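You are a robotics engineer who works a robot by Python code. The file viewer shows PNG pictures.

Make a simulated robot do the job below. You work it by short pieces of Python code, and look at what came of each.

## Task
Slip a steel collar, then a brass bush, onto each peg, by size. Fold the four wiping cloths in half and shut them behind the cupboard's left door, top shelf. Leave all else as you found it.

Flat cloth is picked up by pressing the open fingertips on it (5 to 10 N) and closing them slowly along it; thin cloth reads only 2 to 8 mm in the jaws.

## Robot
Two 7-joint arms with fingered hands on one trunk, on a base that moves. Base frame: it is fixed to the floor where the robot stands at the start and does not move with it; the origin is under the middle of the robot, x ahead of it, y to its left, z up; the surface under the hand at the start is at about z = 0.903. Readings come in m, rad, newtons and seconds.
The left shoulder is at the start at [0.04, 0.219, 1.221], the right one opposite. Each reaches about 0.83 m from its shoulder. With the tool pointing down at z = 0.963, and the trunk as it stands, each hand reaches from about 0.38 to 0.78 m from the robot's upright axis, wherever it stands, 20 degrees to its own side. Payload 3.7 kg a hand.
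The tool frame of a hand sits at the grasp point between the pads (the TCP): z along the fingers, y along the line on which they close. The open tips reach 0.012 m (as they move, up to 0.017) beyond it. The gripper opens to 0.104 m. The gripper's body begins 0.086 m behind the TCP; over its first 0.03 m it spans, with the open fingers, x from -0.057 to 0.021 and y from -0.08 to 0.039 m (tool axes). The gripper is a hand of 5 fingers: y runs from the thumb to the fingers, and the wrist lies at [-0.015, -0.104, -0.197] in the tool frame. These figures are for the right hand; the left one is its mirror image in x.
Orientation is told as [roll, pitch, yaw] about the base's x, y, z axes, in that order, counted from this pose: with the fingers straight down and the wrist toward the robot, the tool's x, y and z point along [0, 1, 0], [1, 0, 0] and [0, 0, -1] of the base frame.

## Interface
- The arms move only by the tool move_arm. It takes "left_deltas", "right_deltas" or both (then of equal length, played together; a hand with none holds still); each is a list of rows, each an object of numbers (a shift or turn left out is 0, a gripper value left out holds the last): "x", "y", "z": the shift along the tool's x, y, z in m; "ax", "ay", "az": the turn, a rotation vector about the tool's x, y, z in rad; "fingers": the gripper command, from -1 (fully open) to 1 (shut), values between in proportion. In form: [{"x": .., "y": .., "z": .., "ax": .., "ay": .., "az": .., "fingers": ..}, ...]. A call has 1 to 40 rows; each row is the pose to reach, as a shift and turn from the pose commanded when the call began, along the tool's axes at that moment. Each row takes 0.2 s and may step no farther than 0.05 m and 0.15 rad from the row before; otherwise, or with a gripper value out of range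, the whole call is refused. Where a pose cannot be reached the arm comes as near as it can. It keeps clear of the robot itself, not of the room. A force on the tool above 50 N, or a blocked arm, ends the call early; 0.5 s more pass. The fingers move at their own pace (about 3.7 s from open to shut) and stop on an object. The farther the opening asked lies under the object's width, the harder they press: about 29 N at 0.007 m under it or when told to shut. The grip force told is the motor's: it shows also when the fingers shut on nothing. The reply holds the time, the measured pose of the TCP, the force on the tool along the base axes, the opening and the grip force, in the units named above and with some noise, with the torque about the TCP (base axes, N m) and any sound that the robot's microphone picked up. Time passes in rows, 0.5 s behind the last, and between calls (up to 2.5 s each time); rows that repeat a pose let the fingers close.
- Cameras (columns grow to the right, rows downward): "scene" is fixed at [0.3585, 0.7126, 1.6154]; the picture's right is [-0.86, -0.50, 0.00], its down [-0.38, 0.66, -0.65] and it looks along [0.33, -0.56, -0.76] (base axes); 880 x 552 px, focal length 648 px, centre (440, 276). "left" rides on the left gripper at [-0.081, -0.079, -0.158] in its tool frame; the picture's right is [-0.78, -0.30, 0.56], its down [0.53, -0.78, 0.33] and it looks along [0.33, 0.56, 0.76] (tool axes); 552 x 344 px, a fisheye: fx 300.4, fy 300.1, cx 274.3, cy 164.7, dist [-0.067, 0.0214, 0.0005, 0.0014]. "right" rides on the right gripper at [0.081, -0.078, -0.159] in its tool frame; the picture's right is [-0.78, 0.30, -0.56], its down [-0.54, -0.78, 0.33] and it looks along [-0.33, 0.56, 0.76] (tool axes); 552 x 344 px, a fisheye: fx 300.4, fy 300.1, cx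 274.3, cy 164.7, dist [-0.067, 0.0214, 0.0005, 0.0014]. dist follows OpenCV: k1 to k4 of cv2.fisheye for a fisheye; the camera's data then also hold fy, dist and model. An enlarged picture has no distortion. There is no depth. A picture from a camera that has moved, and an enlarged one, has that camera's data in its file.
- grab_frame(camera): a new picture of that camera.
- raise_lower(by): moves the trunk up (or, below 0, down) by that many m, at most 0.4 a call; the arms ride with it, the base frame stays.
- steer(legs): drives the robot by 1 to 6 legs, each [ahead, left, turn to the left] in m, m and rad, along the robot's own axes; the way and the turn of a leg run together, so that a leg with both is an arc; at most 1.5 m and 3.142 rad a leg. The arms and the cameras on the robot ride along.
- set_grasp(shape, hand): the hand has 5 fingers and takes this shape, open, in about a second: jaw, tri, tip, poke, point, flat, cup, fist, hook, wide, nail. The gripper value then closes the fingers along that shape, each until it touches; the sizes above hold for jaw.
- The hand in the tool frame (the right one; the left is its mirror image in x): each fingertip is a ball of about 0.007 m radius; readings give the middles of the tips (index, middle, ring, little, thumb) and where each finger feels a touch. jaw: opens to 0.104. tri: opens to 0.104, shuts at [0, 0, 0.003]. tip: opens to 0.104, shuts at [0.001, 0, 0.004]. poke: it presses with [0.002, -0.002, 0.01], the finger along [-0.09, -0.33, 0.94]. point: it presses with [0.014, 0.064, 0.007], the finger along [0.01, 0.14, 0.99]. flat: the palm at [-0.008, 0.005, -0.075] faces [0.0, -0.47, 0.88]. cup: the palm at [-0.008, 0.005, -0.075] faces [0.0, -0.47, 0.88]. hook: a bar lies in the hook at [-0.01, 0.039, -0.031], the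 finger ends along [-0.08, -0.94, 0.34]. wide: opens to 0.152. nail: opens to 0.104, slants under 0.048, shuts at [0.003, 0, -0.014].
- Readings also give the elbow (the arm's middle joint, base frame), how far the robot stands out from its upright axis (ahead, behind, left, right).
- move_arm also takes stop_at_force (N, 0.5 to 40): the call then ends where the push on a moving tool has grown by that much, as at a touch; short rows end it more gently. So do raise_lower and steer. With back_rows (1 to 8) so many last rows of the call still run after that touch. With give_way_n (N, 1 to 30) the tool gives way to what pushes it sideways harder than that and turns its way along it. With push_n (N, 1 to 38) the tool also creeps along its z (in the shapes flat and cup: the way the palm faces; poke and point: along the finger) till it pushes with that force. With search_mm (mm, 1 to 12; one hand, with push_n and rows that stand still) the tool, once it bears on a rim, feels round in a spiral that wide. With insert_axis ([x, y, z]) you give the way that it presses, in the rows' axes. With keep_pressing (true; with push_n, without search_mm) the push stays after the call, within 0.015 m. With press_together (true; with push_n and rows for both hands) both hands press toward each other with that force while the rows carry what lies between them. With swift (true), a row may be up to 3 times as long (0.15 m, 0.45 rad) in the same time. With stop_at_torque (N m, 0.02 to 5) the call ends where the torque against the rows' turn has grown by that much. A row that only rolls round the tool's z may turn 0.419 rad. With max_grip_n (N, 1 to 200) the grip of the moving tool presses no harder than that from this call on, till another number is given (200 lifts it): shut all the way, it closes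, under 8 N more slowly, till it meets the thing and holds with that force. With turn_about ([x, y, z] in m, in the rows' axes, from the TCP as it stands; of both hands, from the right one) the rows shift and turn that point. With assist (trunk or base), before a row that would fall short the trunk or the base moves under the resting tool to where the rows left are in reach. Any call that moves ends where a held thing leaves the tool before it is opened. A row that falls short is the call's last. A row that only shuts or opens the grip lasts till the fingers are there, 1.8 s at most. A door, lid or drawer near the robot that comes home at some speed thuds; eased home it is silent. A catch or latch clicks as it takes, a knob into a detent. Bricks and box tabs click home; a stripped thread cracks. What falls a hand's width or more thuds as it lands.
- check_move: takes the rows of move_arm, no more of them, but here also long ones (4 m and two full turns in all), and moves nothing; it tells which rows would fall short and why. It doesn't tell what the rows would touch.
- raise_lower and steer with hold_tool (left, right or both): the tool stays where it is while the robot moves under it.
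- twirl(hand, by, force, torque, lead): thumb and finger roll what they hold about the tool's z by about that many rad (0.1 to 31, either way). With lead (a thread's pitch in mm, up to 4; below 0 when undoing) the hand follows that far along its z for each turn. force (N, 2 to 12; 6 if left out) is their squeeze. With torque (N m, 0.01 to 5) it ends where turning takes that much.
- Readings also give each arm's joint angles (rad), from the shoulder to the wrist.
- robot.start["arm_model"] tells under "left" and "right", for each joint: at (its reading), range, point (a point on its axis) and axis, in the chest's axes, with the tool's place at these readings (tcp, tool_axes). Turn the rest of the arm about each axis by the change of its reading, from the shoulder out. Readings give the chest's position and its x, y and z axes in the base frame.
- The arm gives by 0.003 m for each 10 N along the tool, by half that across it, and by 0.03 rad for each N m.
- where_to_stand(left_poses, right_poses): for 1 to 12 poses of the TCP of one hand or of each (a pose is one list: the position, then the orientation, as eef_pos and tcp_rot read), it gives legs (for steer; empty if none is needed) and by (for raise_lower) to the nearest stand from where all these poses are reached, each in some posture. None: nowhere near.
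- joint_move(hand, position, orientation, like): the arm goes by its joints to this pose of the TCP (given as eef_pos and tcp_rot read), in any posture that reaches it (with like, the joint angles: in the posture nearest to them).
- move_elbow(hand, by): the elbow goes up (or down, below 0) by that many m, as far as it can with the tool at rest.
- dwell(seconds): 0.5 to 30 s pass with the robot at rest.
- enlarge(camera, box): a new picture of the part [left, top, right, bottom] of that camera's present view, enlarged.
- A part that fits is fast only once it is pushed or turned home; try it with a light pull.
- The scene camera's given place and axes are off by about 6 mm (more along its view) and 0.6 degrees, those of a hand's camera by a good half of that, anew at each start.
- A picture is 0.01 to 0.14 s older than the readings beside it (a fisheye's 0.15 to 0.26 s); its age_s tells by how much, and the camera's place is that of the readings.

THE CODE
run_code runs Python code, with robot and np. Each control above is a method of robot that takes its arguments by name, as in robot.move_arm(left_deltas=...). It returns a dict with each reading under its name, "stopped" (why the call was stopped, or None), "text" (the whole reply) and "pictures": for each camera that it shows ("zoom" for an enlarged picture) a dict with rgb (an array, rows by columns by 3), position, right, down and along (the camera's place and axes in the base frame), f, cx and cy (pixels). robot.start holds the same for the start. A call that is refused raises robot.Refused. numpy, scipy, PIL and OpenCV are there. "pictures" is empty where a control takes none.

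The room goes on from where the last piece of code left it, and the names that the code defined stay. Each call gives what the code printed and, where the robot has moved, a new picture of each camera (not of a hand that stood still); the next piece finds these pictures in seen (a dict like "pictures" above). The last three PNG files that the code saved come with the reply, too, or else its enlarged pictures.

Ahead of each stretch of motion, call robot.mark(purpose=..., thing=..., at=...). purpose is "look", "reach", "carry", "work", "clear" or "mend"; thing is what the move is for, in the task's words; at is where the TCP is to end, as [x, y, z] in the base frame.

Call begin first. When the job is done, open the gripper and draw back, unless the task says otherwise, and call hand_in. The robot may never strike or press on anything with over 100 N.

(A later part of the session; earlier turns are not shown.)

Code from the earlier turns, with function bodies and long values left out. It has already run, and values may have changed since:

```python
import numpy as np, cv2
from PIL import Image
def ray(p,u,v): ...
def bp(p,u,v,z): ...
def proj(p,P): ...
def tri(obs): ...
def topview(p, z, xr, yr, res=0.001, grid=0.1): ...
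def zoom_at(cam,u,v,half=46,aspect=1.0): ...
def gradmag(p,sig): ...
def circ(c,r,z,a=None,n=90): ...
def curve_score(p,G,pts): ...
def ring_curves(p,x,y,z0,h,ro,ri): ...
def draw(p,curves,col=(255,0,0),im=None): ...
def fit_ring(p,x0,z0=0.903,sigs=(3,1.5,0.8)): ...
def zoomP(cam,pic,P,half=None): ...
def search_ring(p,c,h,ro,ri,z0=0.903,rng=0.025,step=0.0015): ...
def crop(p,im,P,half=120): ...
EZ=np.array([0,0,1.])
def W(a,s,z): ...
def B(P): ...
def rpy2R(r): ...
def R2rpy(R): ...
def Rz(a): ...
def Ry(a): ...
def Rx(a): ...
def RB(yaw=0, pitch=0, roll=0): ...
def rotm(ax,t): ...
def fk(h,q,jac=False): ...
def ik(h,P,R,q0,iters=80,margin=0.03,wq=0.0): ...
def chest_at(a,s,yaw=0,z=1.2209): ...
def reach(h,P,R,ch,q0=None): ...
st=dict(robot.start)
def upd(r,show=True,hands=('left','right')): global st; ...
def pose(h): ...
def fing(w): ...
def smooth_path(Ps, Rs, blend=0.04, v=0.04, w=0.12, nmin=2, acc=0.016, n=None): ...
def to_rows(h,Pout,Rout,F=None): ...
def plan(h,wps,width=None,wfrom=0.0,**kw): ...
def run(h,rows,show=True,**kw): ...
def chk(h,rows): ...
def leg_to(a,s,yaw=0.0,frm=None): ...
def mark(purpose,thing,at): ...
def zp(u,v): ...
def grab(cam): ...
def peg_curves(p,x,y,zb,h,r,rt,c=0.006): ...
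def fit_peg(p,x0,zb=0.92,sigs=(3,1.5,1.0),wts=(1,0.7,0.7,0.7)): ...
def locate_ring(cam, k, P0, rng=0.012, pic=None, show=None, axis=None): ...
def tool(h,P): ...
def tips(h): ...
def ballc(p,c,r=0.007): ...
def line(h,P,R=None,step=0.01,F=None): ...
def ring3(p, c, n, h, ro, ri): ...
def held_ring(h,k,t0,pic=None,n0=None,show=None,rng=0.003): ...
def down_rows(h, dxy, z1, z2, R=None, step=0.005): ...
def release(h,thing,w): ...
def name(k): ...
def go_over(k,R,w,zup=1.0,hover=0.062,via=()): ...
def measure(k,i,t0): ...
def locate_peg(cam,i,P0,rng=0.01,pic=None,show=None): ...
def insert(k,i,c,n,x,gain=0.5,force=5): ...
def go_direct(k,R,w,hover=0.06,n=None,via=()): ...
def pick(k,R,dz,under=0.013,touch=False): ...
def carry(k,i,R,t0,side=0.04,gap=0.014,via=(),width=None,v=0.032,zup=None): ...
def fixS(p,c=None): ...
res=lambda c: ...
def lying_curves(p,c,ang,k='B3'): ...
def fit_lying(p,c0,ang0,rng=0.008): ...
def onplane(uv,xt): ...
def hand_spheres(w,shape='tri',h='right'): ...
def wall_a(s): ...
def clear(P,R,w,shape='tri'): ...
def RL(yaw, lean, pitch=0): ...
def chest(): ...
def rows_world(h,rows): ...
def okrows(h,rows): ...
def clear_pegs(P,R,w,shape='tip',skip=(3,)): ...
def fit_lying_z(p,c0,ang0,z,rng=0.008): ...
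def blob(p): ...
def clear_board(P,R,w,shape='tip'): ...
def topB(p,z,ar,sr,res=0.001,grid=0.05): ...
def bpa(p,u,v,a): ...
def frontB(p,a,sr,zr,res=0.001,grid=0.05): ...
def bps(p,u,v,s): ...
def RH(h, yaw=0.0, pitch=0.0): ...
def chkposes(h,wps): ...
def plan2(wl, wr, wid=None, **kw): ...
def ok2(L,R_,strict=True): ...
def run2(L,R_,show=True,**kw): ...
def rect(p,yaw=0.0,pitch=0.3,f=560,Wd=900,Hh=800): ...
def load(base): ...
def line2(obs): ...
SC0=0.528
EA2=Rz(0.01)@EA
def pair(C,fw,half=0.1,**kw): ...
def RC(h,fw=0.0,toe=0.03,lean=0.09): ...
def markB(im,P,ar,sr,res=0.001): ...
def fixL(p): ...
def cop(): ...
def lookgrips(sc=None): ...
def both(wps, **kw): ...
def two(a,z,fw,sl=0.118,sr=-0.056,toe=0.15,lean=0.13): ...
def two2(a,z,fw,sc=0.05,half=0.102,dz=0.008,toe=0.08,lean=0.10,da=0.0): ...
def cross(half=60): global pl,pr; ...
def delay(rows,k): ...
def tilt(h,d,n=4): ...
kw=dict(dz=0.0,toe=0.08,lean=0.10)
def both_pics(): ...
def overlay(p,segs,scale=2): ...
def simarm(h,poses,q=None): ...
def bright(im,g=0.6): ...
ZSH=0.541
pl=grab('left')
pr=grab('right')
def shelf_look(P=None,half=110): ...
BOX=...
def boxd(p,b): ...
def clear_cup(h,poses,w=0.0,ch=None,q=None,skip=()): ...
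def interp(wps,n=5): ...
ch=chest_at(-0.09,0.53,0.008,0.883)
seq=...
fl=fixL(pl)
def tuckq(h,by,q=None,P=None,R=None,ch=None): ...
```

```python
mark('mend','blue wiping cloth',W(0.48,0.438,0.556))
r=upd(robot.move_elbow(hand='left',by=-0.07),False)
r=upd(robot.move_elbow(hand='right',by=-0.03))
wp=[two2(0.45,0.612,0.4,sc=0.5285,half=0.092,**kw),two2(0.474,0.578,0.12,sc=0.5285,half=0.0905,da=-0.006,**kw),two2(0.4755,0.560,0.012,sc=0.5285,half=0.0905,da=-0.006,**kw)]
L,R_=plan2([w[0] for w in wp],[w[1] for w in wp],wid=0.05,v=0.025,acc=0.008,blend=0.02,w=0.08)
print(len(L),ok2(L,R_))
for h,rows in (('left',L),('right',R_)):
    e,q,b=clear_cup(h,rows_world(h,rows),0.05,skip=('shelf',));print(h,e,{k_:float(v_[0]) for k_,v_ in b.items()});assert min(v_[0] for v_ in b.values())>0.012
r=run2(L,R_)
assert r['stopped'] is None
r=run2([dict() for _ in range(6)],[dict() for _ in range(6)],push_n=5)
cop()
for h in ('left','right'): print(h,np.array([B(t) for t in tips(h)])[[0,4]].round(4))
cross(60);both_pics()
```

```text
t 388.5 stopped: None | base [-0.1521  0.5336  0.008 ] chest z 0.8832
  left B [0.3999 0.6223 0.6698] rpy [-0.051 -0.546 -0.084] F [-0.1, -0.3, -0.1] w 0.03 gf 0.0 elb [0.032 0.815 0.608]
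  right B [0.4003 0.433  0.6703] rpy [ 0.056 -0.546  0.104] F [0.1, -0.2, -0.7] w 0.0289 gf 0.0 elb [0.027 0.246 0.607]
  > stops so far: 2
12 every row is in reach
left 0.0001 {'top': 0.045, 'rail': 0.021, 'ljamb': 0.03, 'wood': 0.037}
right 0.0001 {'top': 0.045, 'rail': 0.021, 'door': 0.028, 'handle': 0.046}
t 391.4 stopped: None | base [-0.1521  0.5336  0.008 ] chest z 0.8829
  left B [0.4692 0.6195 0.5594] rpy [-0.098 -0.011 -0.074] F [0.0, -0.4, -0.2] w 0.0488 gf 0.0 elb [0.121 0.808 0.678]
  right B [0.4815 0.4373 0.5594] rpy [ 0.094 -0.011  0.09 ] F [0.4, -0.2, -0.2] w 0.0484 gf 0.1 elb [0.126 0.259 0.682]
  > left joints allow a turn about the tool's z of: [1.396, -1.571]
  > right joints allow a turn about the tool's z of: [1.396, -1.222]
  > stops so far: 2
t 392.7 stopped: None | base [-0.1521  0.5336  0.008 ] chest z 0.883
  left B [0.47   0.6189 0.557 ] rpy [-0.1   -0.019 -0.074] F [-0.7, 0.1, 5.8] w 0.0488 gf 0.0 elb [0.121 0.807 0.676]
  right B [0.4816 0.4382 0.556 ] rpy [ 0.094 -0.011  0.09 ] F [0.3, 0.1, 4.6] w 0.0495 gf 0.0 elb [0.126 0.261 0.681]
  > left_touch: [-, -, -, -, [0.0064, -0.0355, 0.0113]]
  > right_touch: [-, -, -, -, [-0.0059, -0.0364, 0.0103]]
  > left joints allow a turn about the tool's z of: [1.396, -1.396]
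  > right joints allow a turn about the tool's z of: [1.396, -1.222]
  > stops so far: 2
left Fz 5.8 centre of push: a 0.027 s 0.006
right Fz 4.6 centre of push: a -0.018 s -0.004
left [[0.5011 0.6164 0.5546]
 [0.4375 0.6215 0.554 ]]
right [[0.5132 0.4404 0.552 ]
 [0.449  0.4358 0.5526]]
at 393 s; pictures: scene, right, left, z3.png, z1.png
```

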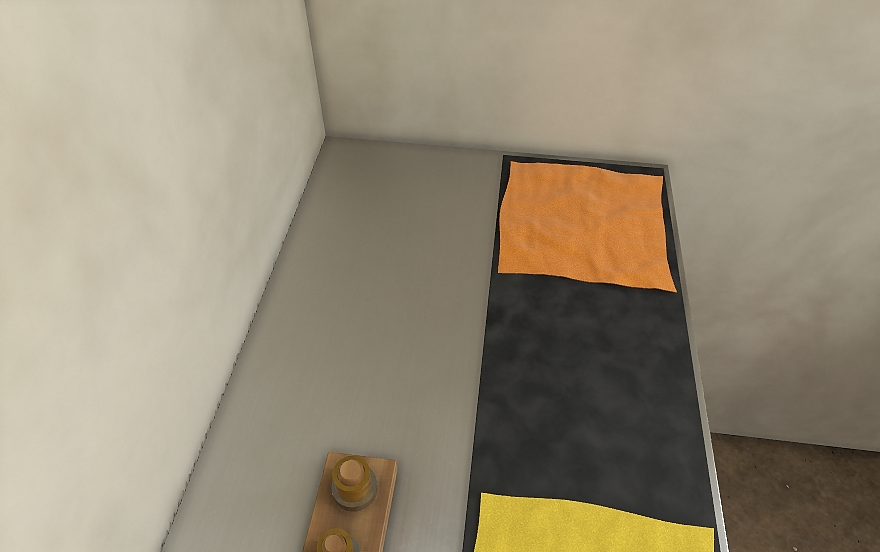

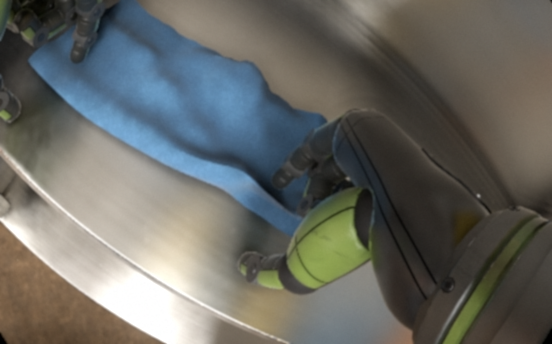

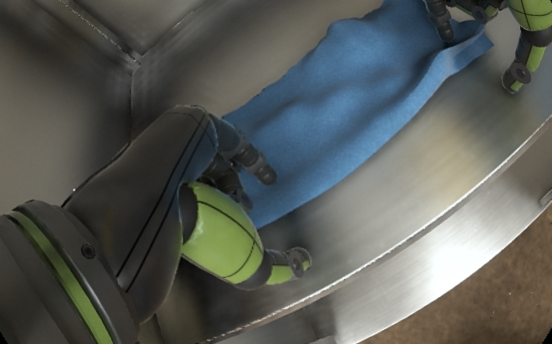

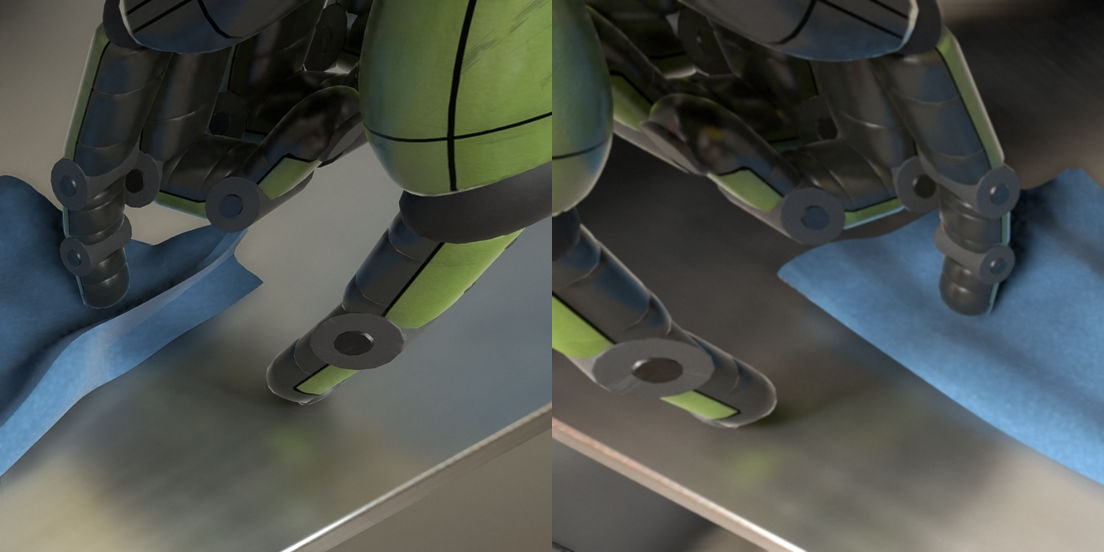

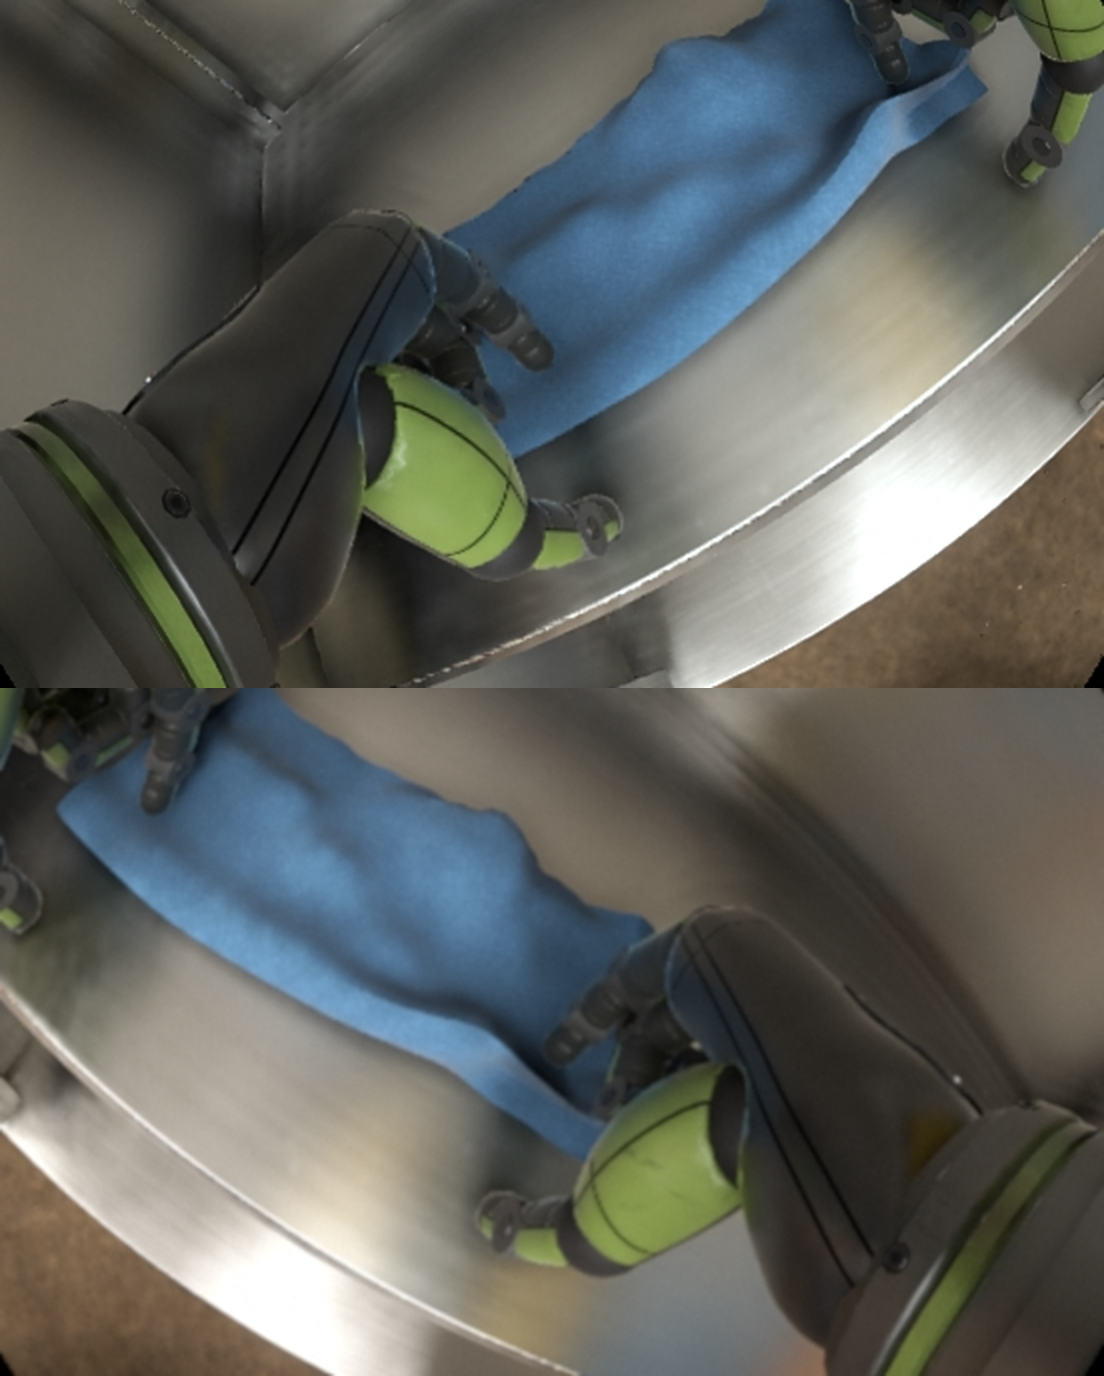

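```python
ZSH=0.545;BOX['shelf']=((0.402,0.92),(-0.4,0.77),(0.51,ZSH))
def shut_rows(h,fwd,n=9,extra=2,up=0.0):
    P,R=pose(h);rows=to_rows(h,[P+(EA2*fwd+EZ*up)*min(1,(k+1)/n) for k in range(n+extra)],[R]*(n+extra),[1.0]*(n+extra));return rows
mark('mend','blue wiping cloth',pose('right')[0]+EA2*0.024)
r=run2(shut_rows('left',0.020),shut_rows('right',0.024),max_grip_n=12)
for h in ('left','right'): print(h,np.array([B(t) for t in tips(h)])[[0,4]].round(4))
cross(45);both_pics()
```

```text
t 395.4 stopped: None | base [-0.1521  0.5336  0.008 ] chest z 0.883
  left B [0.4901 0.618  0.5582] rpy [-0.1   -0.019 -0.075] F [-0.7, -0.8, 7.4] w 0.0 gf 8.6 elb [0.133 0.797 0.688]
  right B [0.5065 0.4384 0.5564] rpy [ 0.096 -0.016  0.09 ] F [0.1, -0.2, 5.3] w 0.0 gf 11.4 elb [0.14  0.274 0.696]
  > left joints allow a turn about the tool's z of: [1.222, -1.222]
  > right joints allow a turn about the tool's z of: [1.222, -1.047]
  > stops so far: 2
left [[0.5002 0.6156 0.553 ]
 [0.4843 0.6179 0.5533]]
right [[0.5098 0.4407 0.5531]
 [0.4956 0.4388 0.5527]]
at 396 s; pictures: scene, right, left, z3.png, z1.png
```

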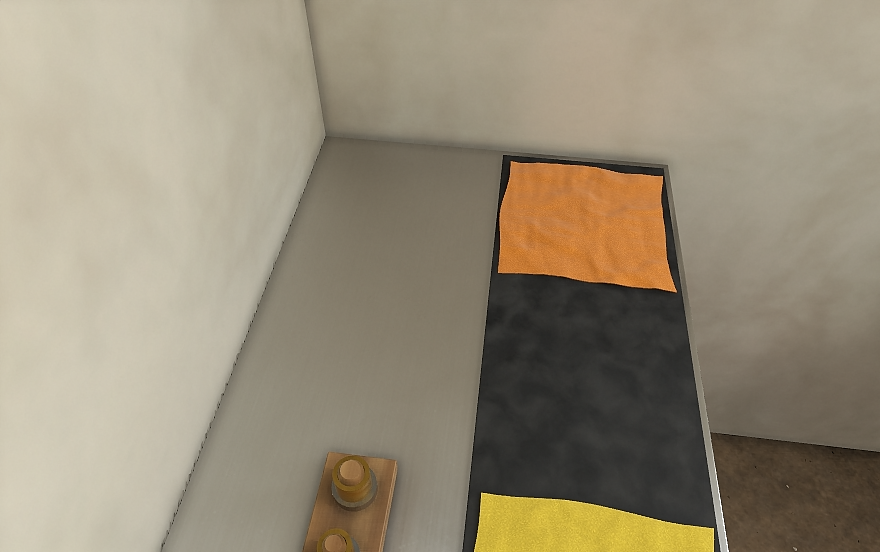

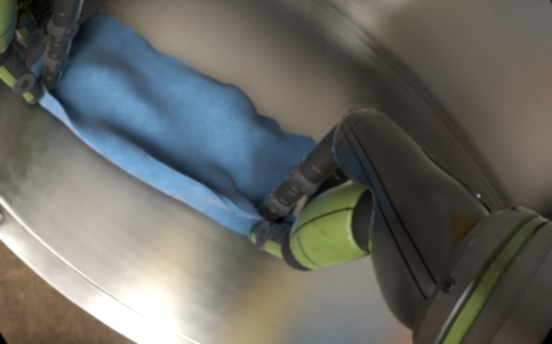

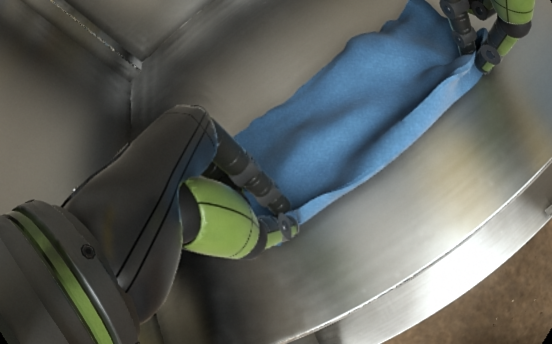

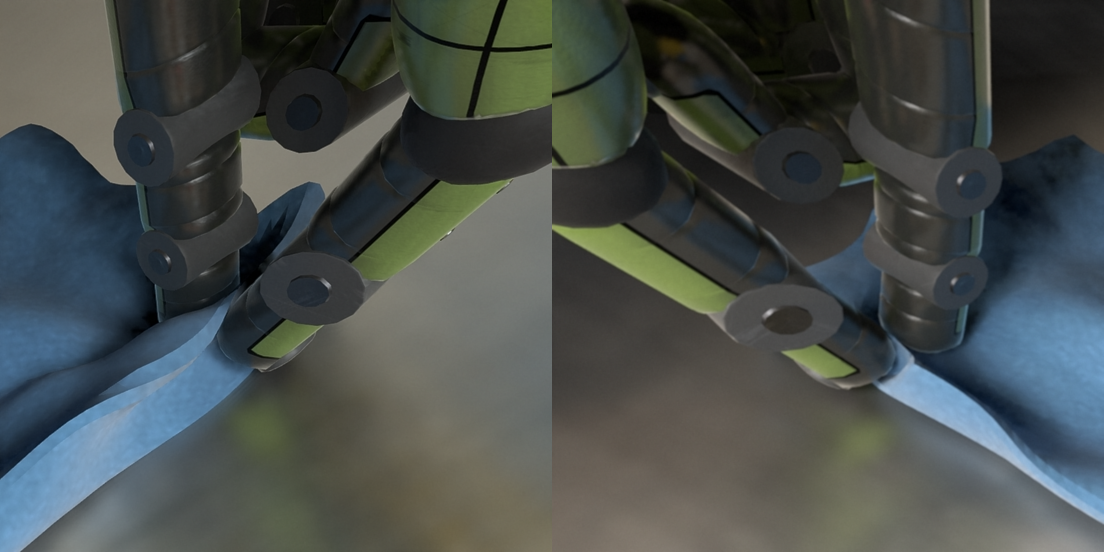

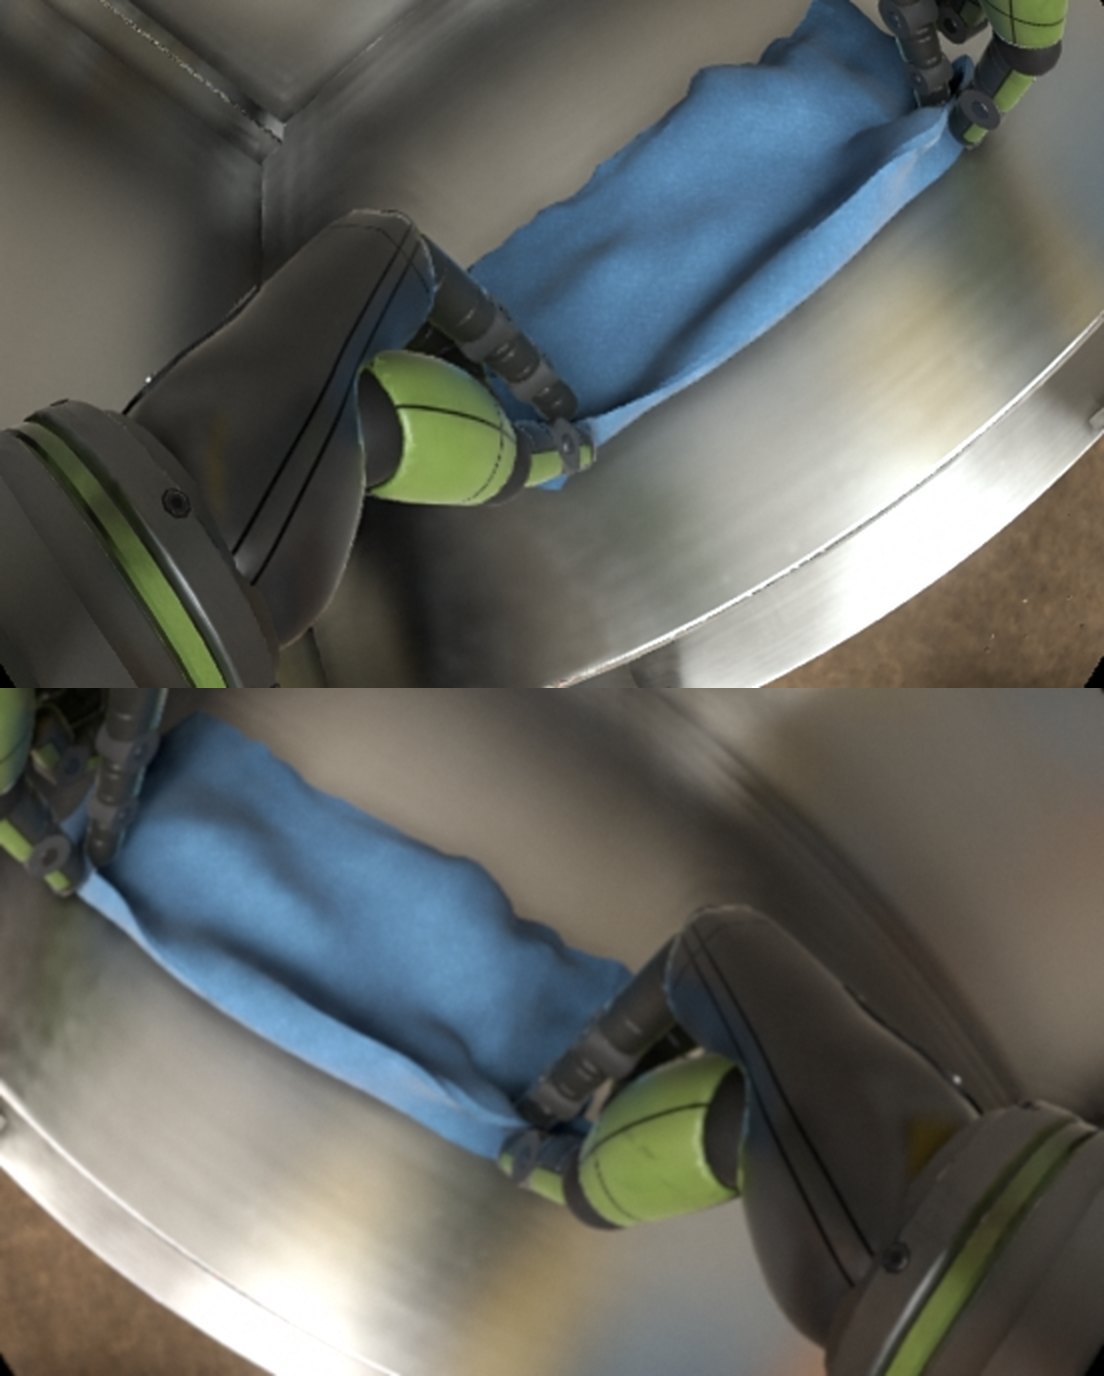

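```python
ims=[zoomP('right',pr,pose('left')[0]+W(0,0,-0.003),25)['rgb'],zoomP('left',pl,pose('left')[0],45)['rgb'],zoomP('left',pl,pose('right')[0],25)['rgb'],zoomP('right',pr,pose('right')[0],45)['rgb']]
Image.fromarray(bright(np.vstack([np.hstack(ims[:2]),np.hstack(ims[2:])]),0.7)).save('z1.png')
```

```text
at 396 s; pictures: z1.png
```

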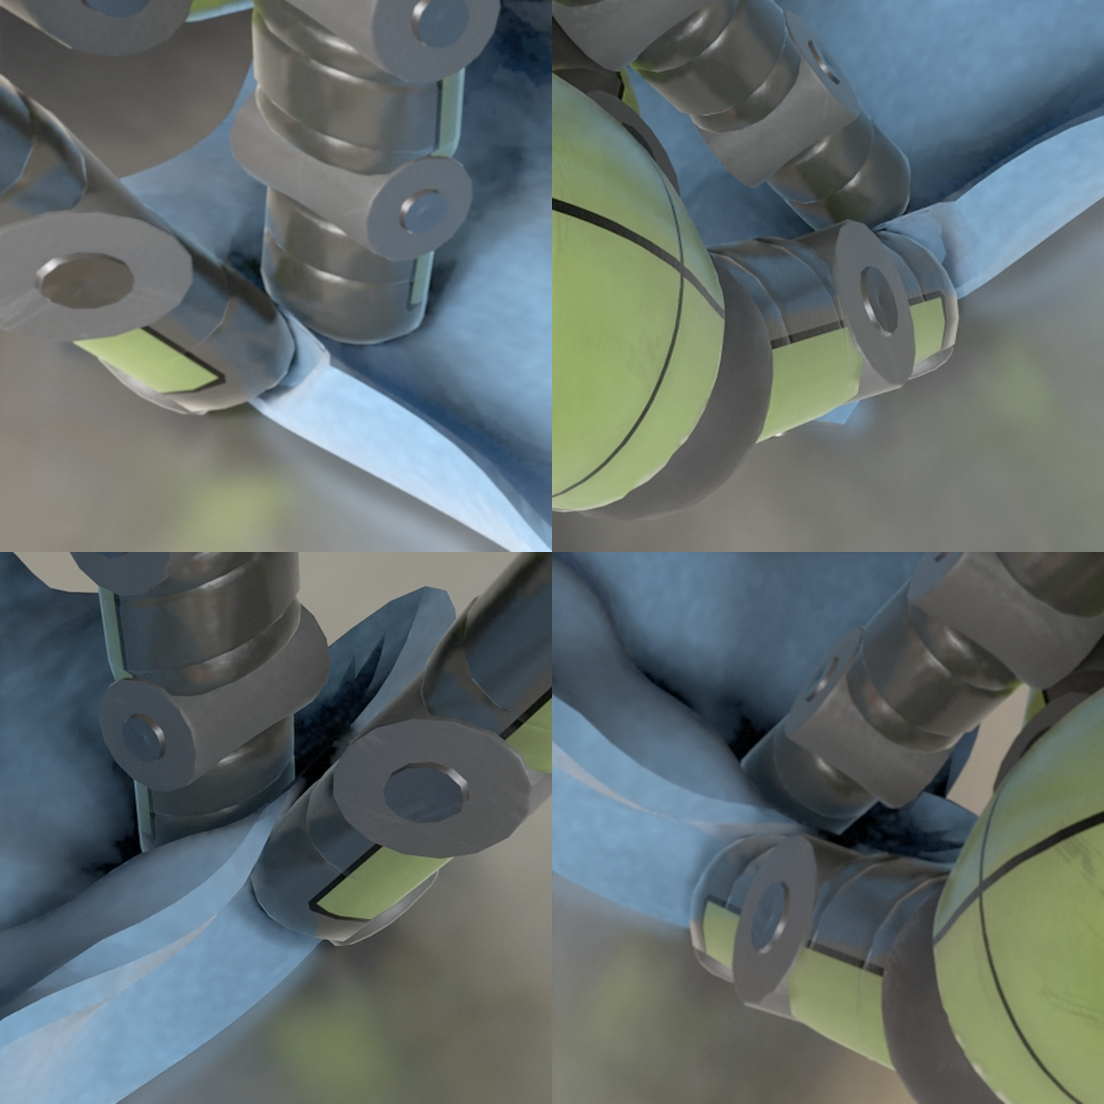

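```python
def idx_pose(h,I,R,w):
    # TCP such that the index tip's middle is at I
    sg=1 if h=='right' else -1
    return I-R@np.array([0.0008*sg,0.0075+w/2,0.0035])
print(np.array(st['left_fingertips'])[[0,4]],np.array(st['right_fingertips'])[[0,4]])
I0=tips('left')[0];PL,RL_=pose('left');PR,RR_=pose('right');n=11
ts=(1-np.cos(np.pi*np.arange(1,n+1)/n))/2
off=PL-idx_pose('left',I0,RL_,0.0)
Ps=[idx_pose('left',I0-EA2*0.083*t,RL_,min(0.05,0.0056*(k+1)))+off*[1,1,1] for k,t in enumerate(ts)]
Lr=to_rows('left',Ps,[RL_]*n,[fing(0.05)]*n)
Rr=to_rows('right',[PR-EA2*0.09*t for t in ts],[RR_]*n)
print(ok2(Lr,Rr),B(off))
for h,rows in (('left',Lr),('right',Rr)):
    e,q,b=clear_cup(h,rows_world(h,rows),0.05,skip=('shelf',));print(h,e,{k_:float(v_[0]) for k_,v_ in b.items()});assert min(v_[0] for v_ in b.values())>0.012
mark('mend','blue wiping cloth',PR-EA2*0.09)
r=run2(Lr,Rr,push_n=4)
cop()
for h in ('left','right'): print(h,np.array([B(t) for t in tips(h)])[[0,4]].round(4))
cross(60);both_pics()
```

```text
[[-0.0011  0.0101  0.0055]
 [ 0.     -0.0059  0.0048]] [[ 0.0016  0.0034  0.0035]
 [ 0.001  -0.0109  0.0036]]
every row is in reach [-0.0026  0.0007  0.0019]
left 0.0001 {'rail': 0.028, 'ljamb': 0.019, 'wood': 0.021}
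right 0.0001 {'rail': 0.03, 'door': 0.016, 'handle': 0.037}
t 398.6 stopped: None | base [-0.1521  0.5336  0.008 ] chest z 0.883
  left B [0.3822 0.6194 0.5571] rpy [-0.1   -0.021 -0.075] F [1.1, -0.5, 4.4] w 0.0499 gf 0.1 elb [0.07  0.839 0.639]
  right B [0.4164 0.4377 0.556 ] rpy [ 0.096 -0.014  0.09 ] F [0.8, 0.3, 4.2] w 0.0 gf 11.5 elb [0.087 0.236 0.65 ]
  > left joints allow a turn about the tool's z of: [2.443, -1.222]
  > right joints allow a turn about the tool's z of: [2.094, -1.92]
  > stops so far: 2
left Fz 4.4 centre of push: a 0.036 s 0.010
right Fz 4.2 centre of push: a -0.003 s 0.012
left [[0.4137 0.6154 0.5534]
 [0.3488 0.6215 0.5532]]
right [[0.4202 0.4398 0.5515]
 [0.4065 0.4367 0.5526]]
at 399 s; pictures: scene, right, left, z3.png, z1.png
```

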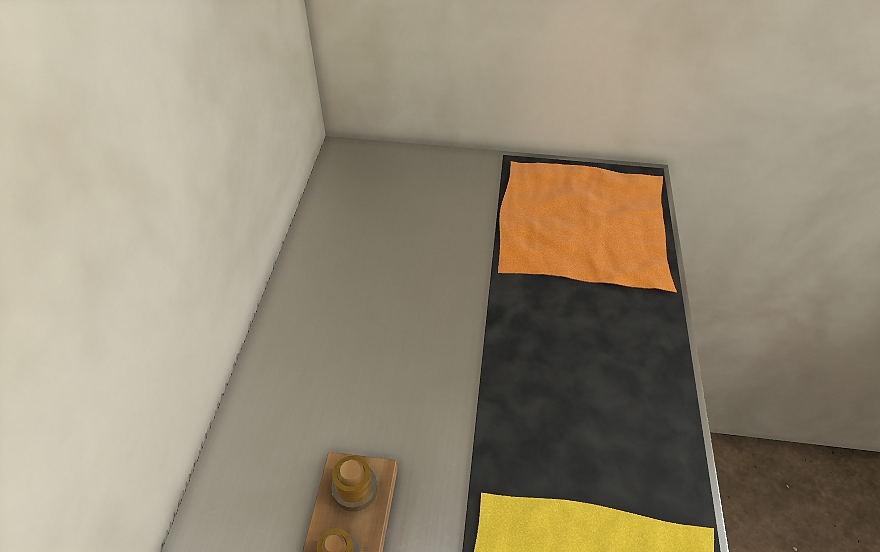

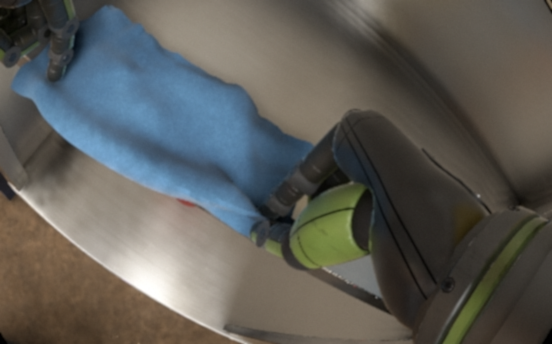

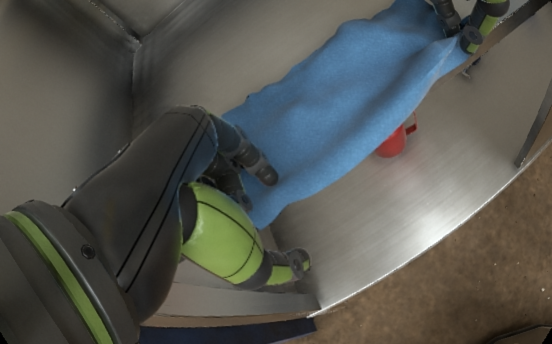

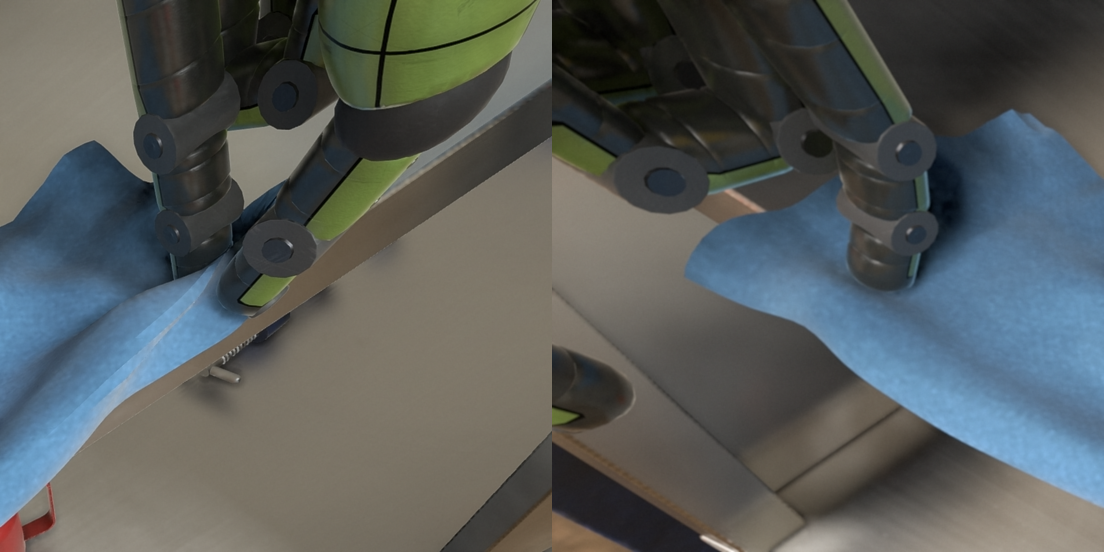

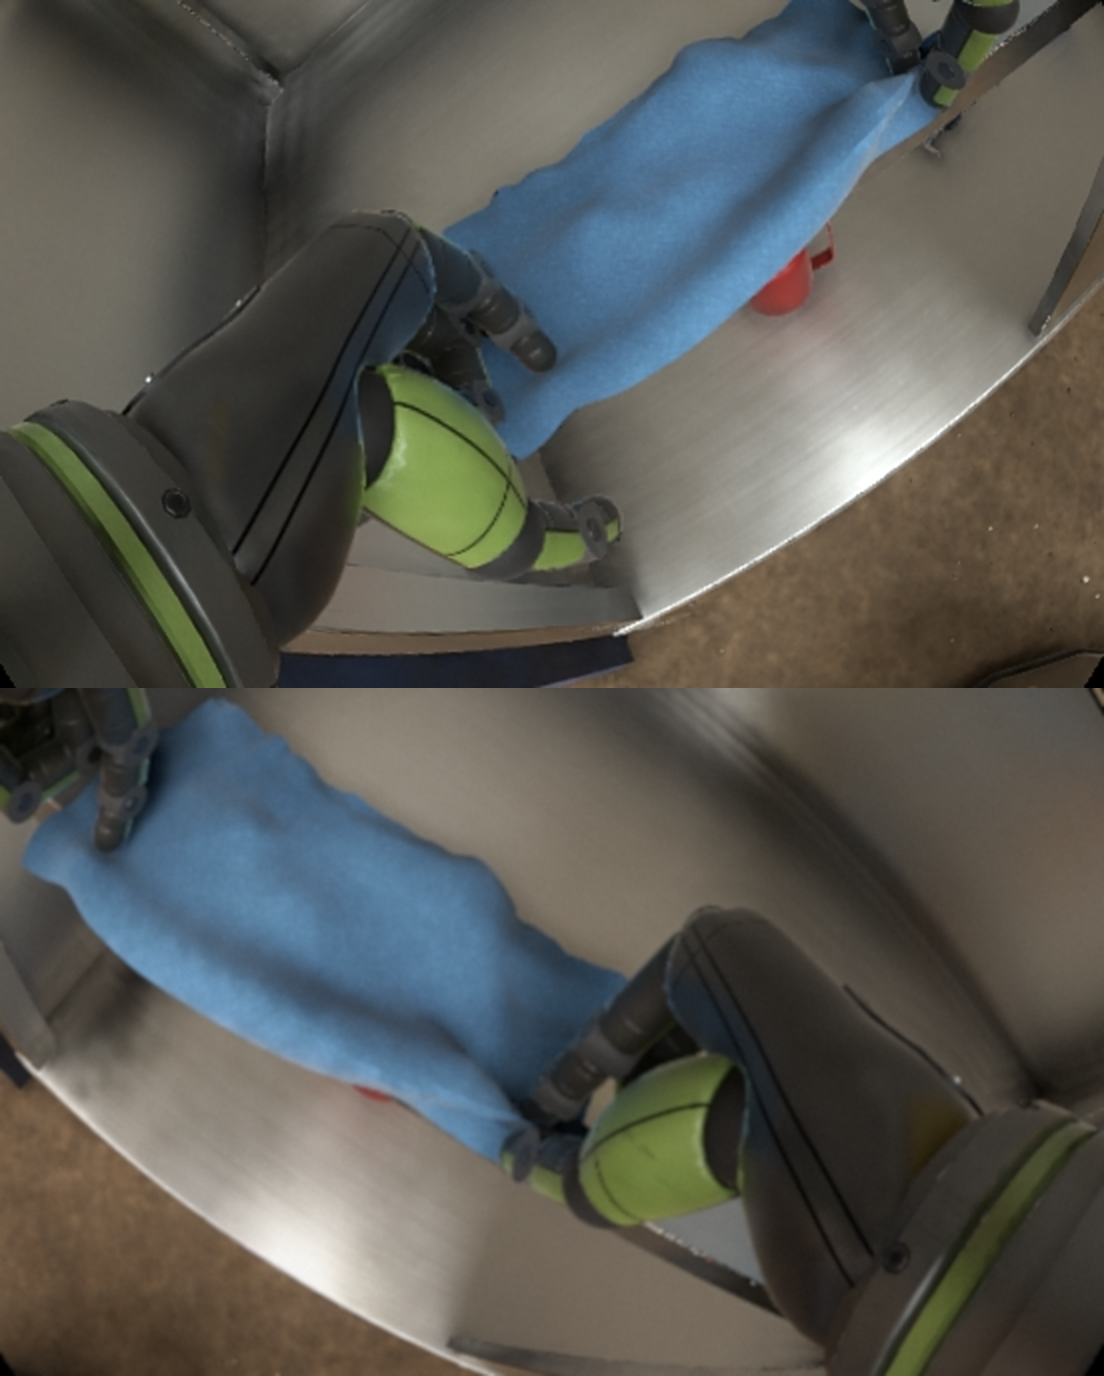

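```python
def under_rows(h,w0,fw0,fw1=0.52,fw2=0.25,toe=0.08,lean=0.10,npitch=4,lift=0.005,back=0.003):
    I0=tips(h)[0];P0,R0=pose(h);off=P0-idx_pose(h,I0,R0,w0);Ps=[];Rs=[];F=[]
    nc=int(np.ceil(w0/0.0056));pre=max(npitch-1,0)
    for k in range(pre+nc+2):
        w=max(0,w0-0.0056*max(0,k+1-pre))
        fw=fw0+(fw1-fw0)*min(1,(k+1)/npitch) if npitch else fw1
        u=np.clip((0.022-w)/0.022,0,1);fw+=(fw2-fw1)*u
        R=RC(h,fw,toe,lean);v=np.clip((0.012-w)/0.012,0,1)
        Ps.append(idx_pose(h,I0+(EZ*lift-EA2*back)*v,R,w)+off*(1-u));Rs.append(R);F.append(1.0 if k>=pre else None)
    return to_rows(h,Ps,Rs,F)
Lr=under_rows('left',0.05,0.02)
print(len(Lr),okrows('left',Lr))
e,q,b=clear_cup('left',rows_world('left',Lr),0.03,skip=('shelf',));print(e,{k_:float(v_[0]) for k_,v_ in b.items()})
mark('mend','blue wiping cloth',rows_world('left',Lr)[-1][0])
r=run('left',Lr,max_grip_n=12)
print(np.array([B(t) for t in tips('left')])[[0,4]].round(4))
cross(45);both_pics()
```

```text
14 None
0.0001 {}
t 401.9 stopped: None | base [-0.1521  0.5336  0.008 ] chest z 0.883
  left B [0.402  0.6177 0.5564] rpy [-0.077 -0.241 -0.072] F [-0.1, -0.5, 0.1] w 0.0105 gf 10.6 elb [0.051 0.845 0.628]
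  > left joints allow a turn about the tool's z of: [3.491, -1.396]
  > stops so far: 2
[[0.4286 0.6154 0.5584]
 [0.4017 0.6175 0.5542]]
at 402 s; pictures: scene, left, z3.png, z1.png
```

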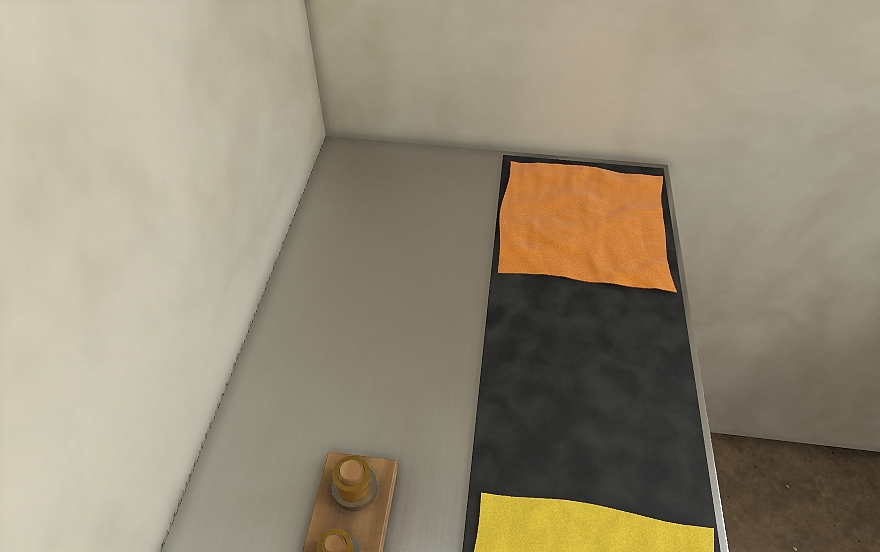

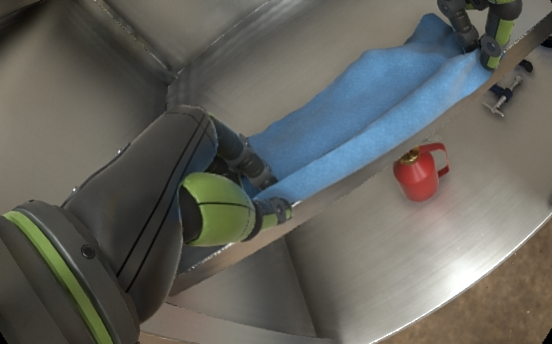

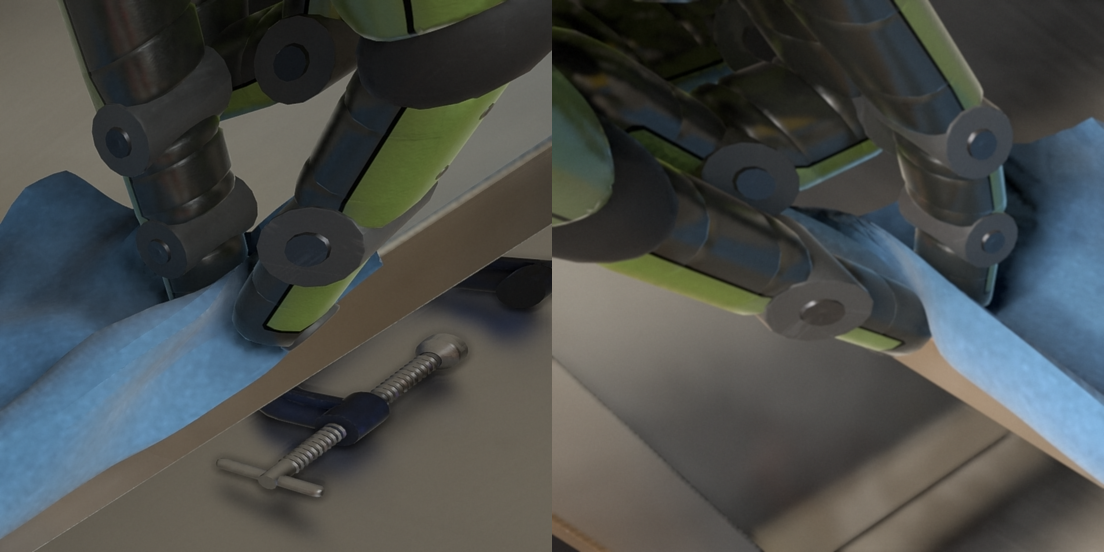

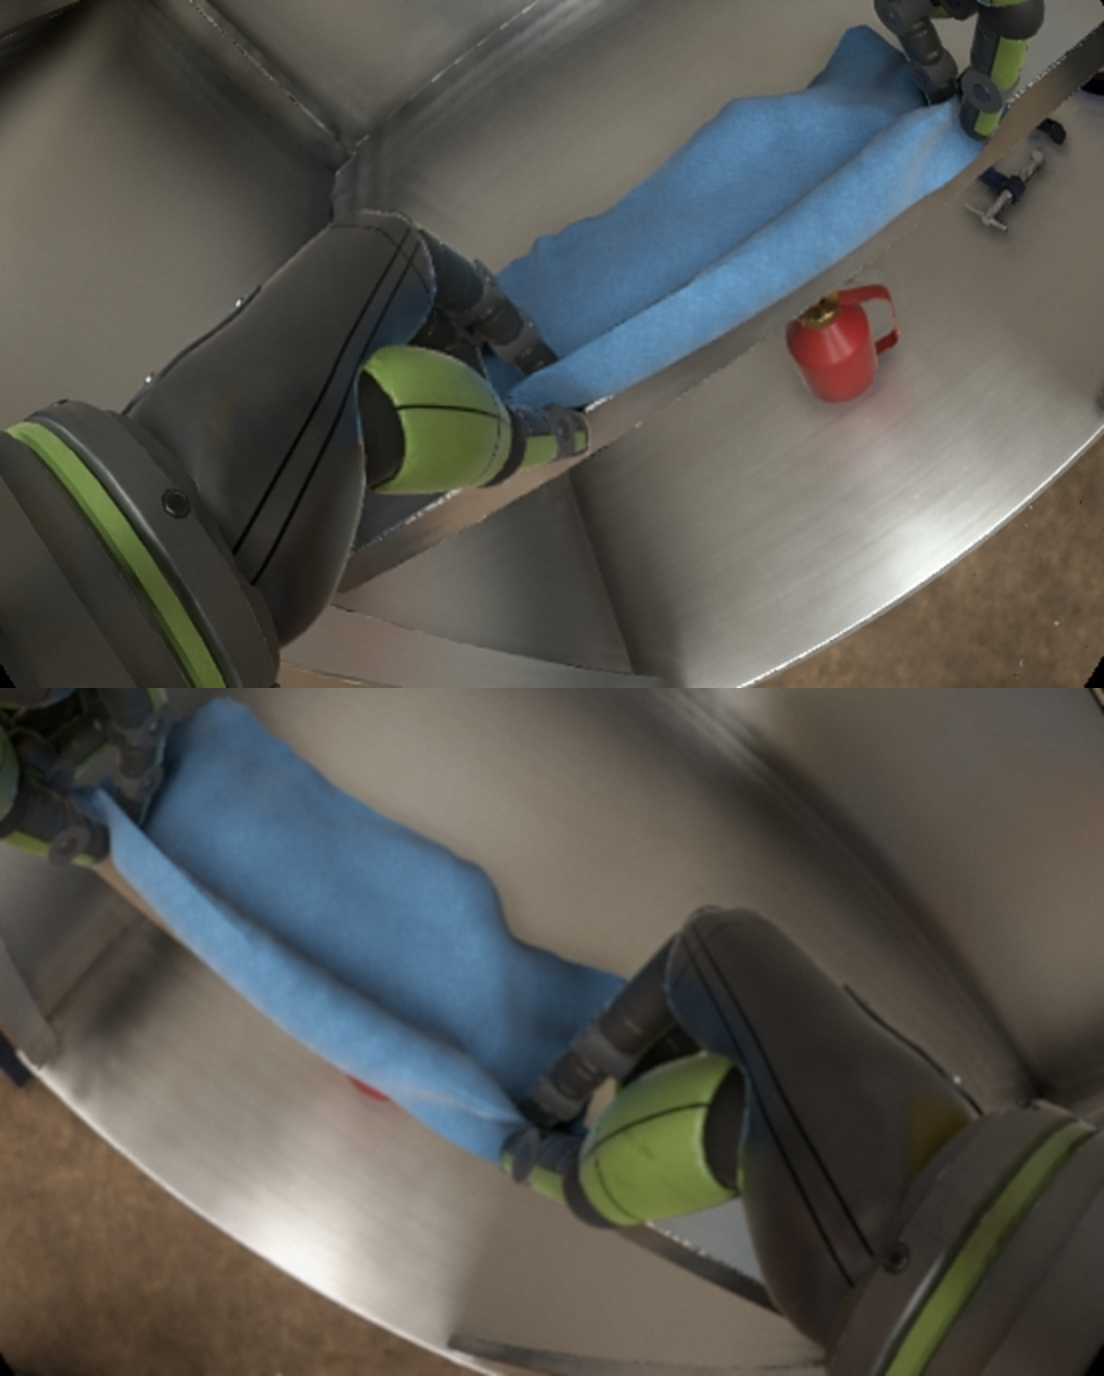

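```python
r=robot.grab_frame(camera='left');print(r['text'][:900])
```

```text
taken
at 402 s; pictures: none, as the robot has not moved
```

```python
r=upd(robot.dwell(seconds=0.5))
print(np.array(st['left_fingertips'])[[0,4]]);cross(45)
```

```text
t 402.9 stopped: None | base [-0.1521  0.5336  0.008 ] chest z 0.883
  left B [0.4018 0.6176 0.557 ] rpy [-0.077 -0.242 -0.074] F [-0.2, -0.6, 0.8] w 0.0059 gf 11.8 elb [0.051 0.845 0.628]
  right B [0.4158 0.4379 0.5561] rpy [ 0.096 -0.014  0.09 ] F [0.4, -0.3, 4.7] w 0.0 gf 12.0 elb [0.087 0.235 0.65 ]
  > stops so far: 2
[[-0.0011  0.0193  0.0043]
 [-0.0007  0.0047  0.0025]]
at 403 s; pictures: scene, z3.png
```

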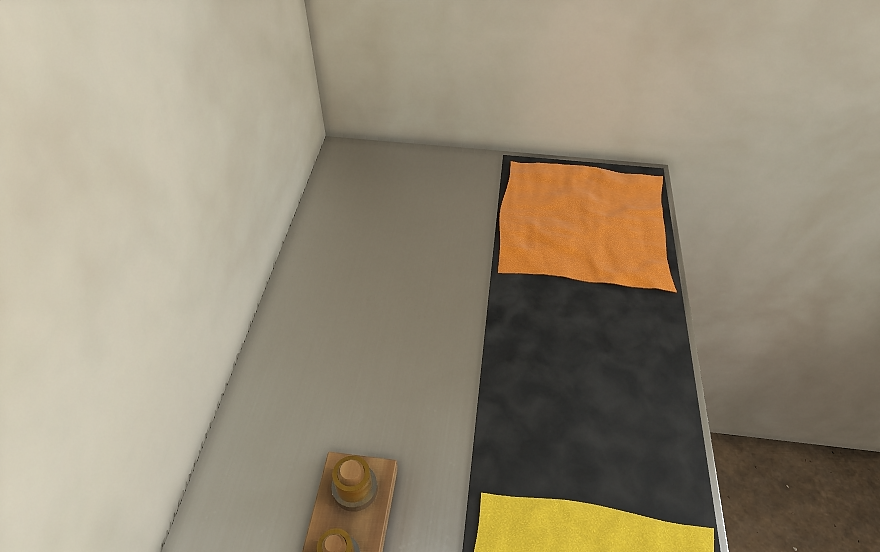

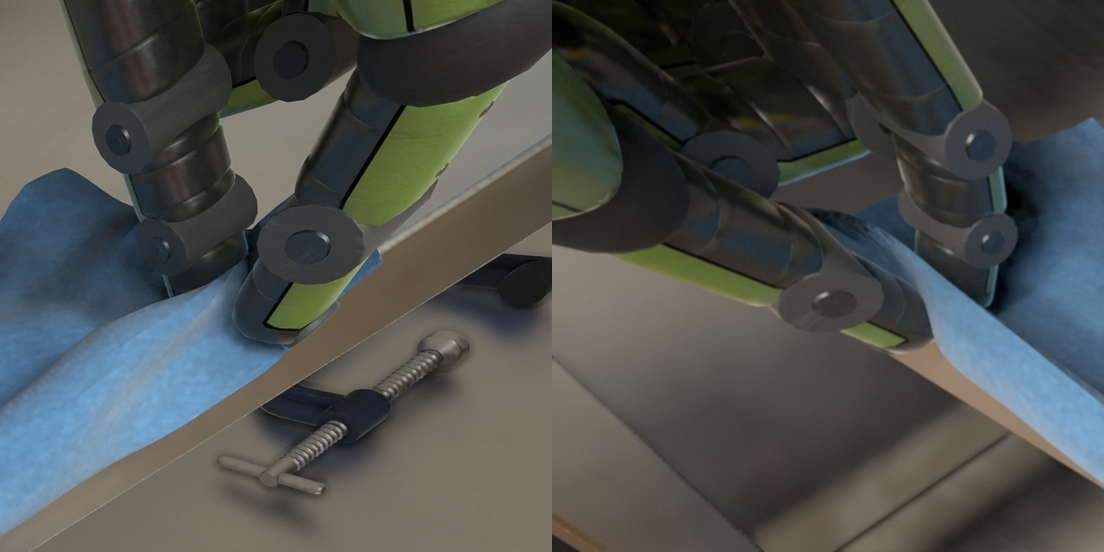

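```python
def twoO(a,z,fw,sc,half,oL=0.0,oR=0.0,**k2):
    (pL,rL),(pR,rR)=two2(a,z,fw,sc=sc,half=half,**{**kw,**k2});return (pL-rL[:,1]*oL,rL),(pR-rR[:,1]*oR,rR)
oL,oR=0.012,-0.003
wp=[twoO(0.40,0.60,0.28,0.528,0.089,oL,oR),twoO(0.365,0.65,0.40,0.528,0.089,oL,oR),twoO(0.32,0.66,0.40,0.528,0.089,oL,oR)]
L,R_=plan2([w[0] for w in wp],[w[1] for w in wp],v=0.02,acc=0.006,blend=0.03)
print(len(L),ok2(L,R_))
def safe2(L,R_,w=0.0,lim=0.01,skip=('shelf',)):
    for h,rows in (('left',L),('right',R_)):
        e,q,b=clear_cup(h,rows_world(h,rows),w,skip=skip);print(h,e,{k_:float(v_[0]) for k_,v_ in b.items()});assert all(v_[0]>lim for v_ in b.values())
safe2(L,R_)
mark('mend','blue wiping cloth',wp[-1][1][0])
r=run2(L,R_)
print(np.array(st['left_fingertips'])[[0,4]],np.array(st['right_fingertips'])[[0,4]])
cross(60);both_pics()
```

```text
12 every row is in reach
left 0.0002 {}
right 0.0002 {'rail': 0.036, 'door': 0.044}
t 405.8 stopped: None | base [-0.1521  0.5336  0.008 ] chest z 0.8834
  left B [0.3087 0.6179 0.6551] rpy [-0.068 -0.393 -0.074] F [0.1, -0.4, -0.3] w 0.0055 gf 11.8 elb [0.025 0.862 0.619]
  right B [0.3219 0.4394 0.6594] rpy [ 0.066 -0.391  0.099] F [0.1, -0.3, -0.6] w 0.0 gf 11.8 elb [0.027 0.198 0.625]
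  > left joints allow a turn about the tool's z of: [4.538, -1.047]
  > right joints allow a turn about the tool's z of: [1.047, -4.538]
  > stops so far: 2
[[-0.0003  0.0181  0.0033]
 [-0.0007  0.0047  0.0025]] [[ 0.0013  0.0039  0.0047]
 [ 0.0018 -0.0097  0.0022]]
at 407 s; pictures: scene, right, left, z3.png, z1.png
```

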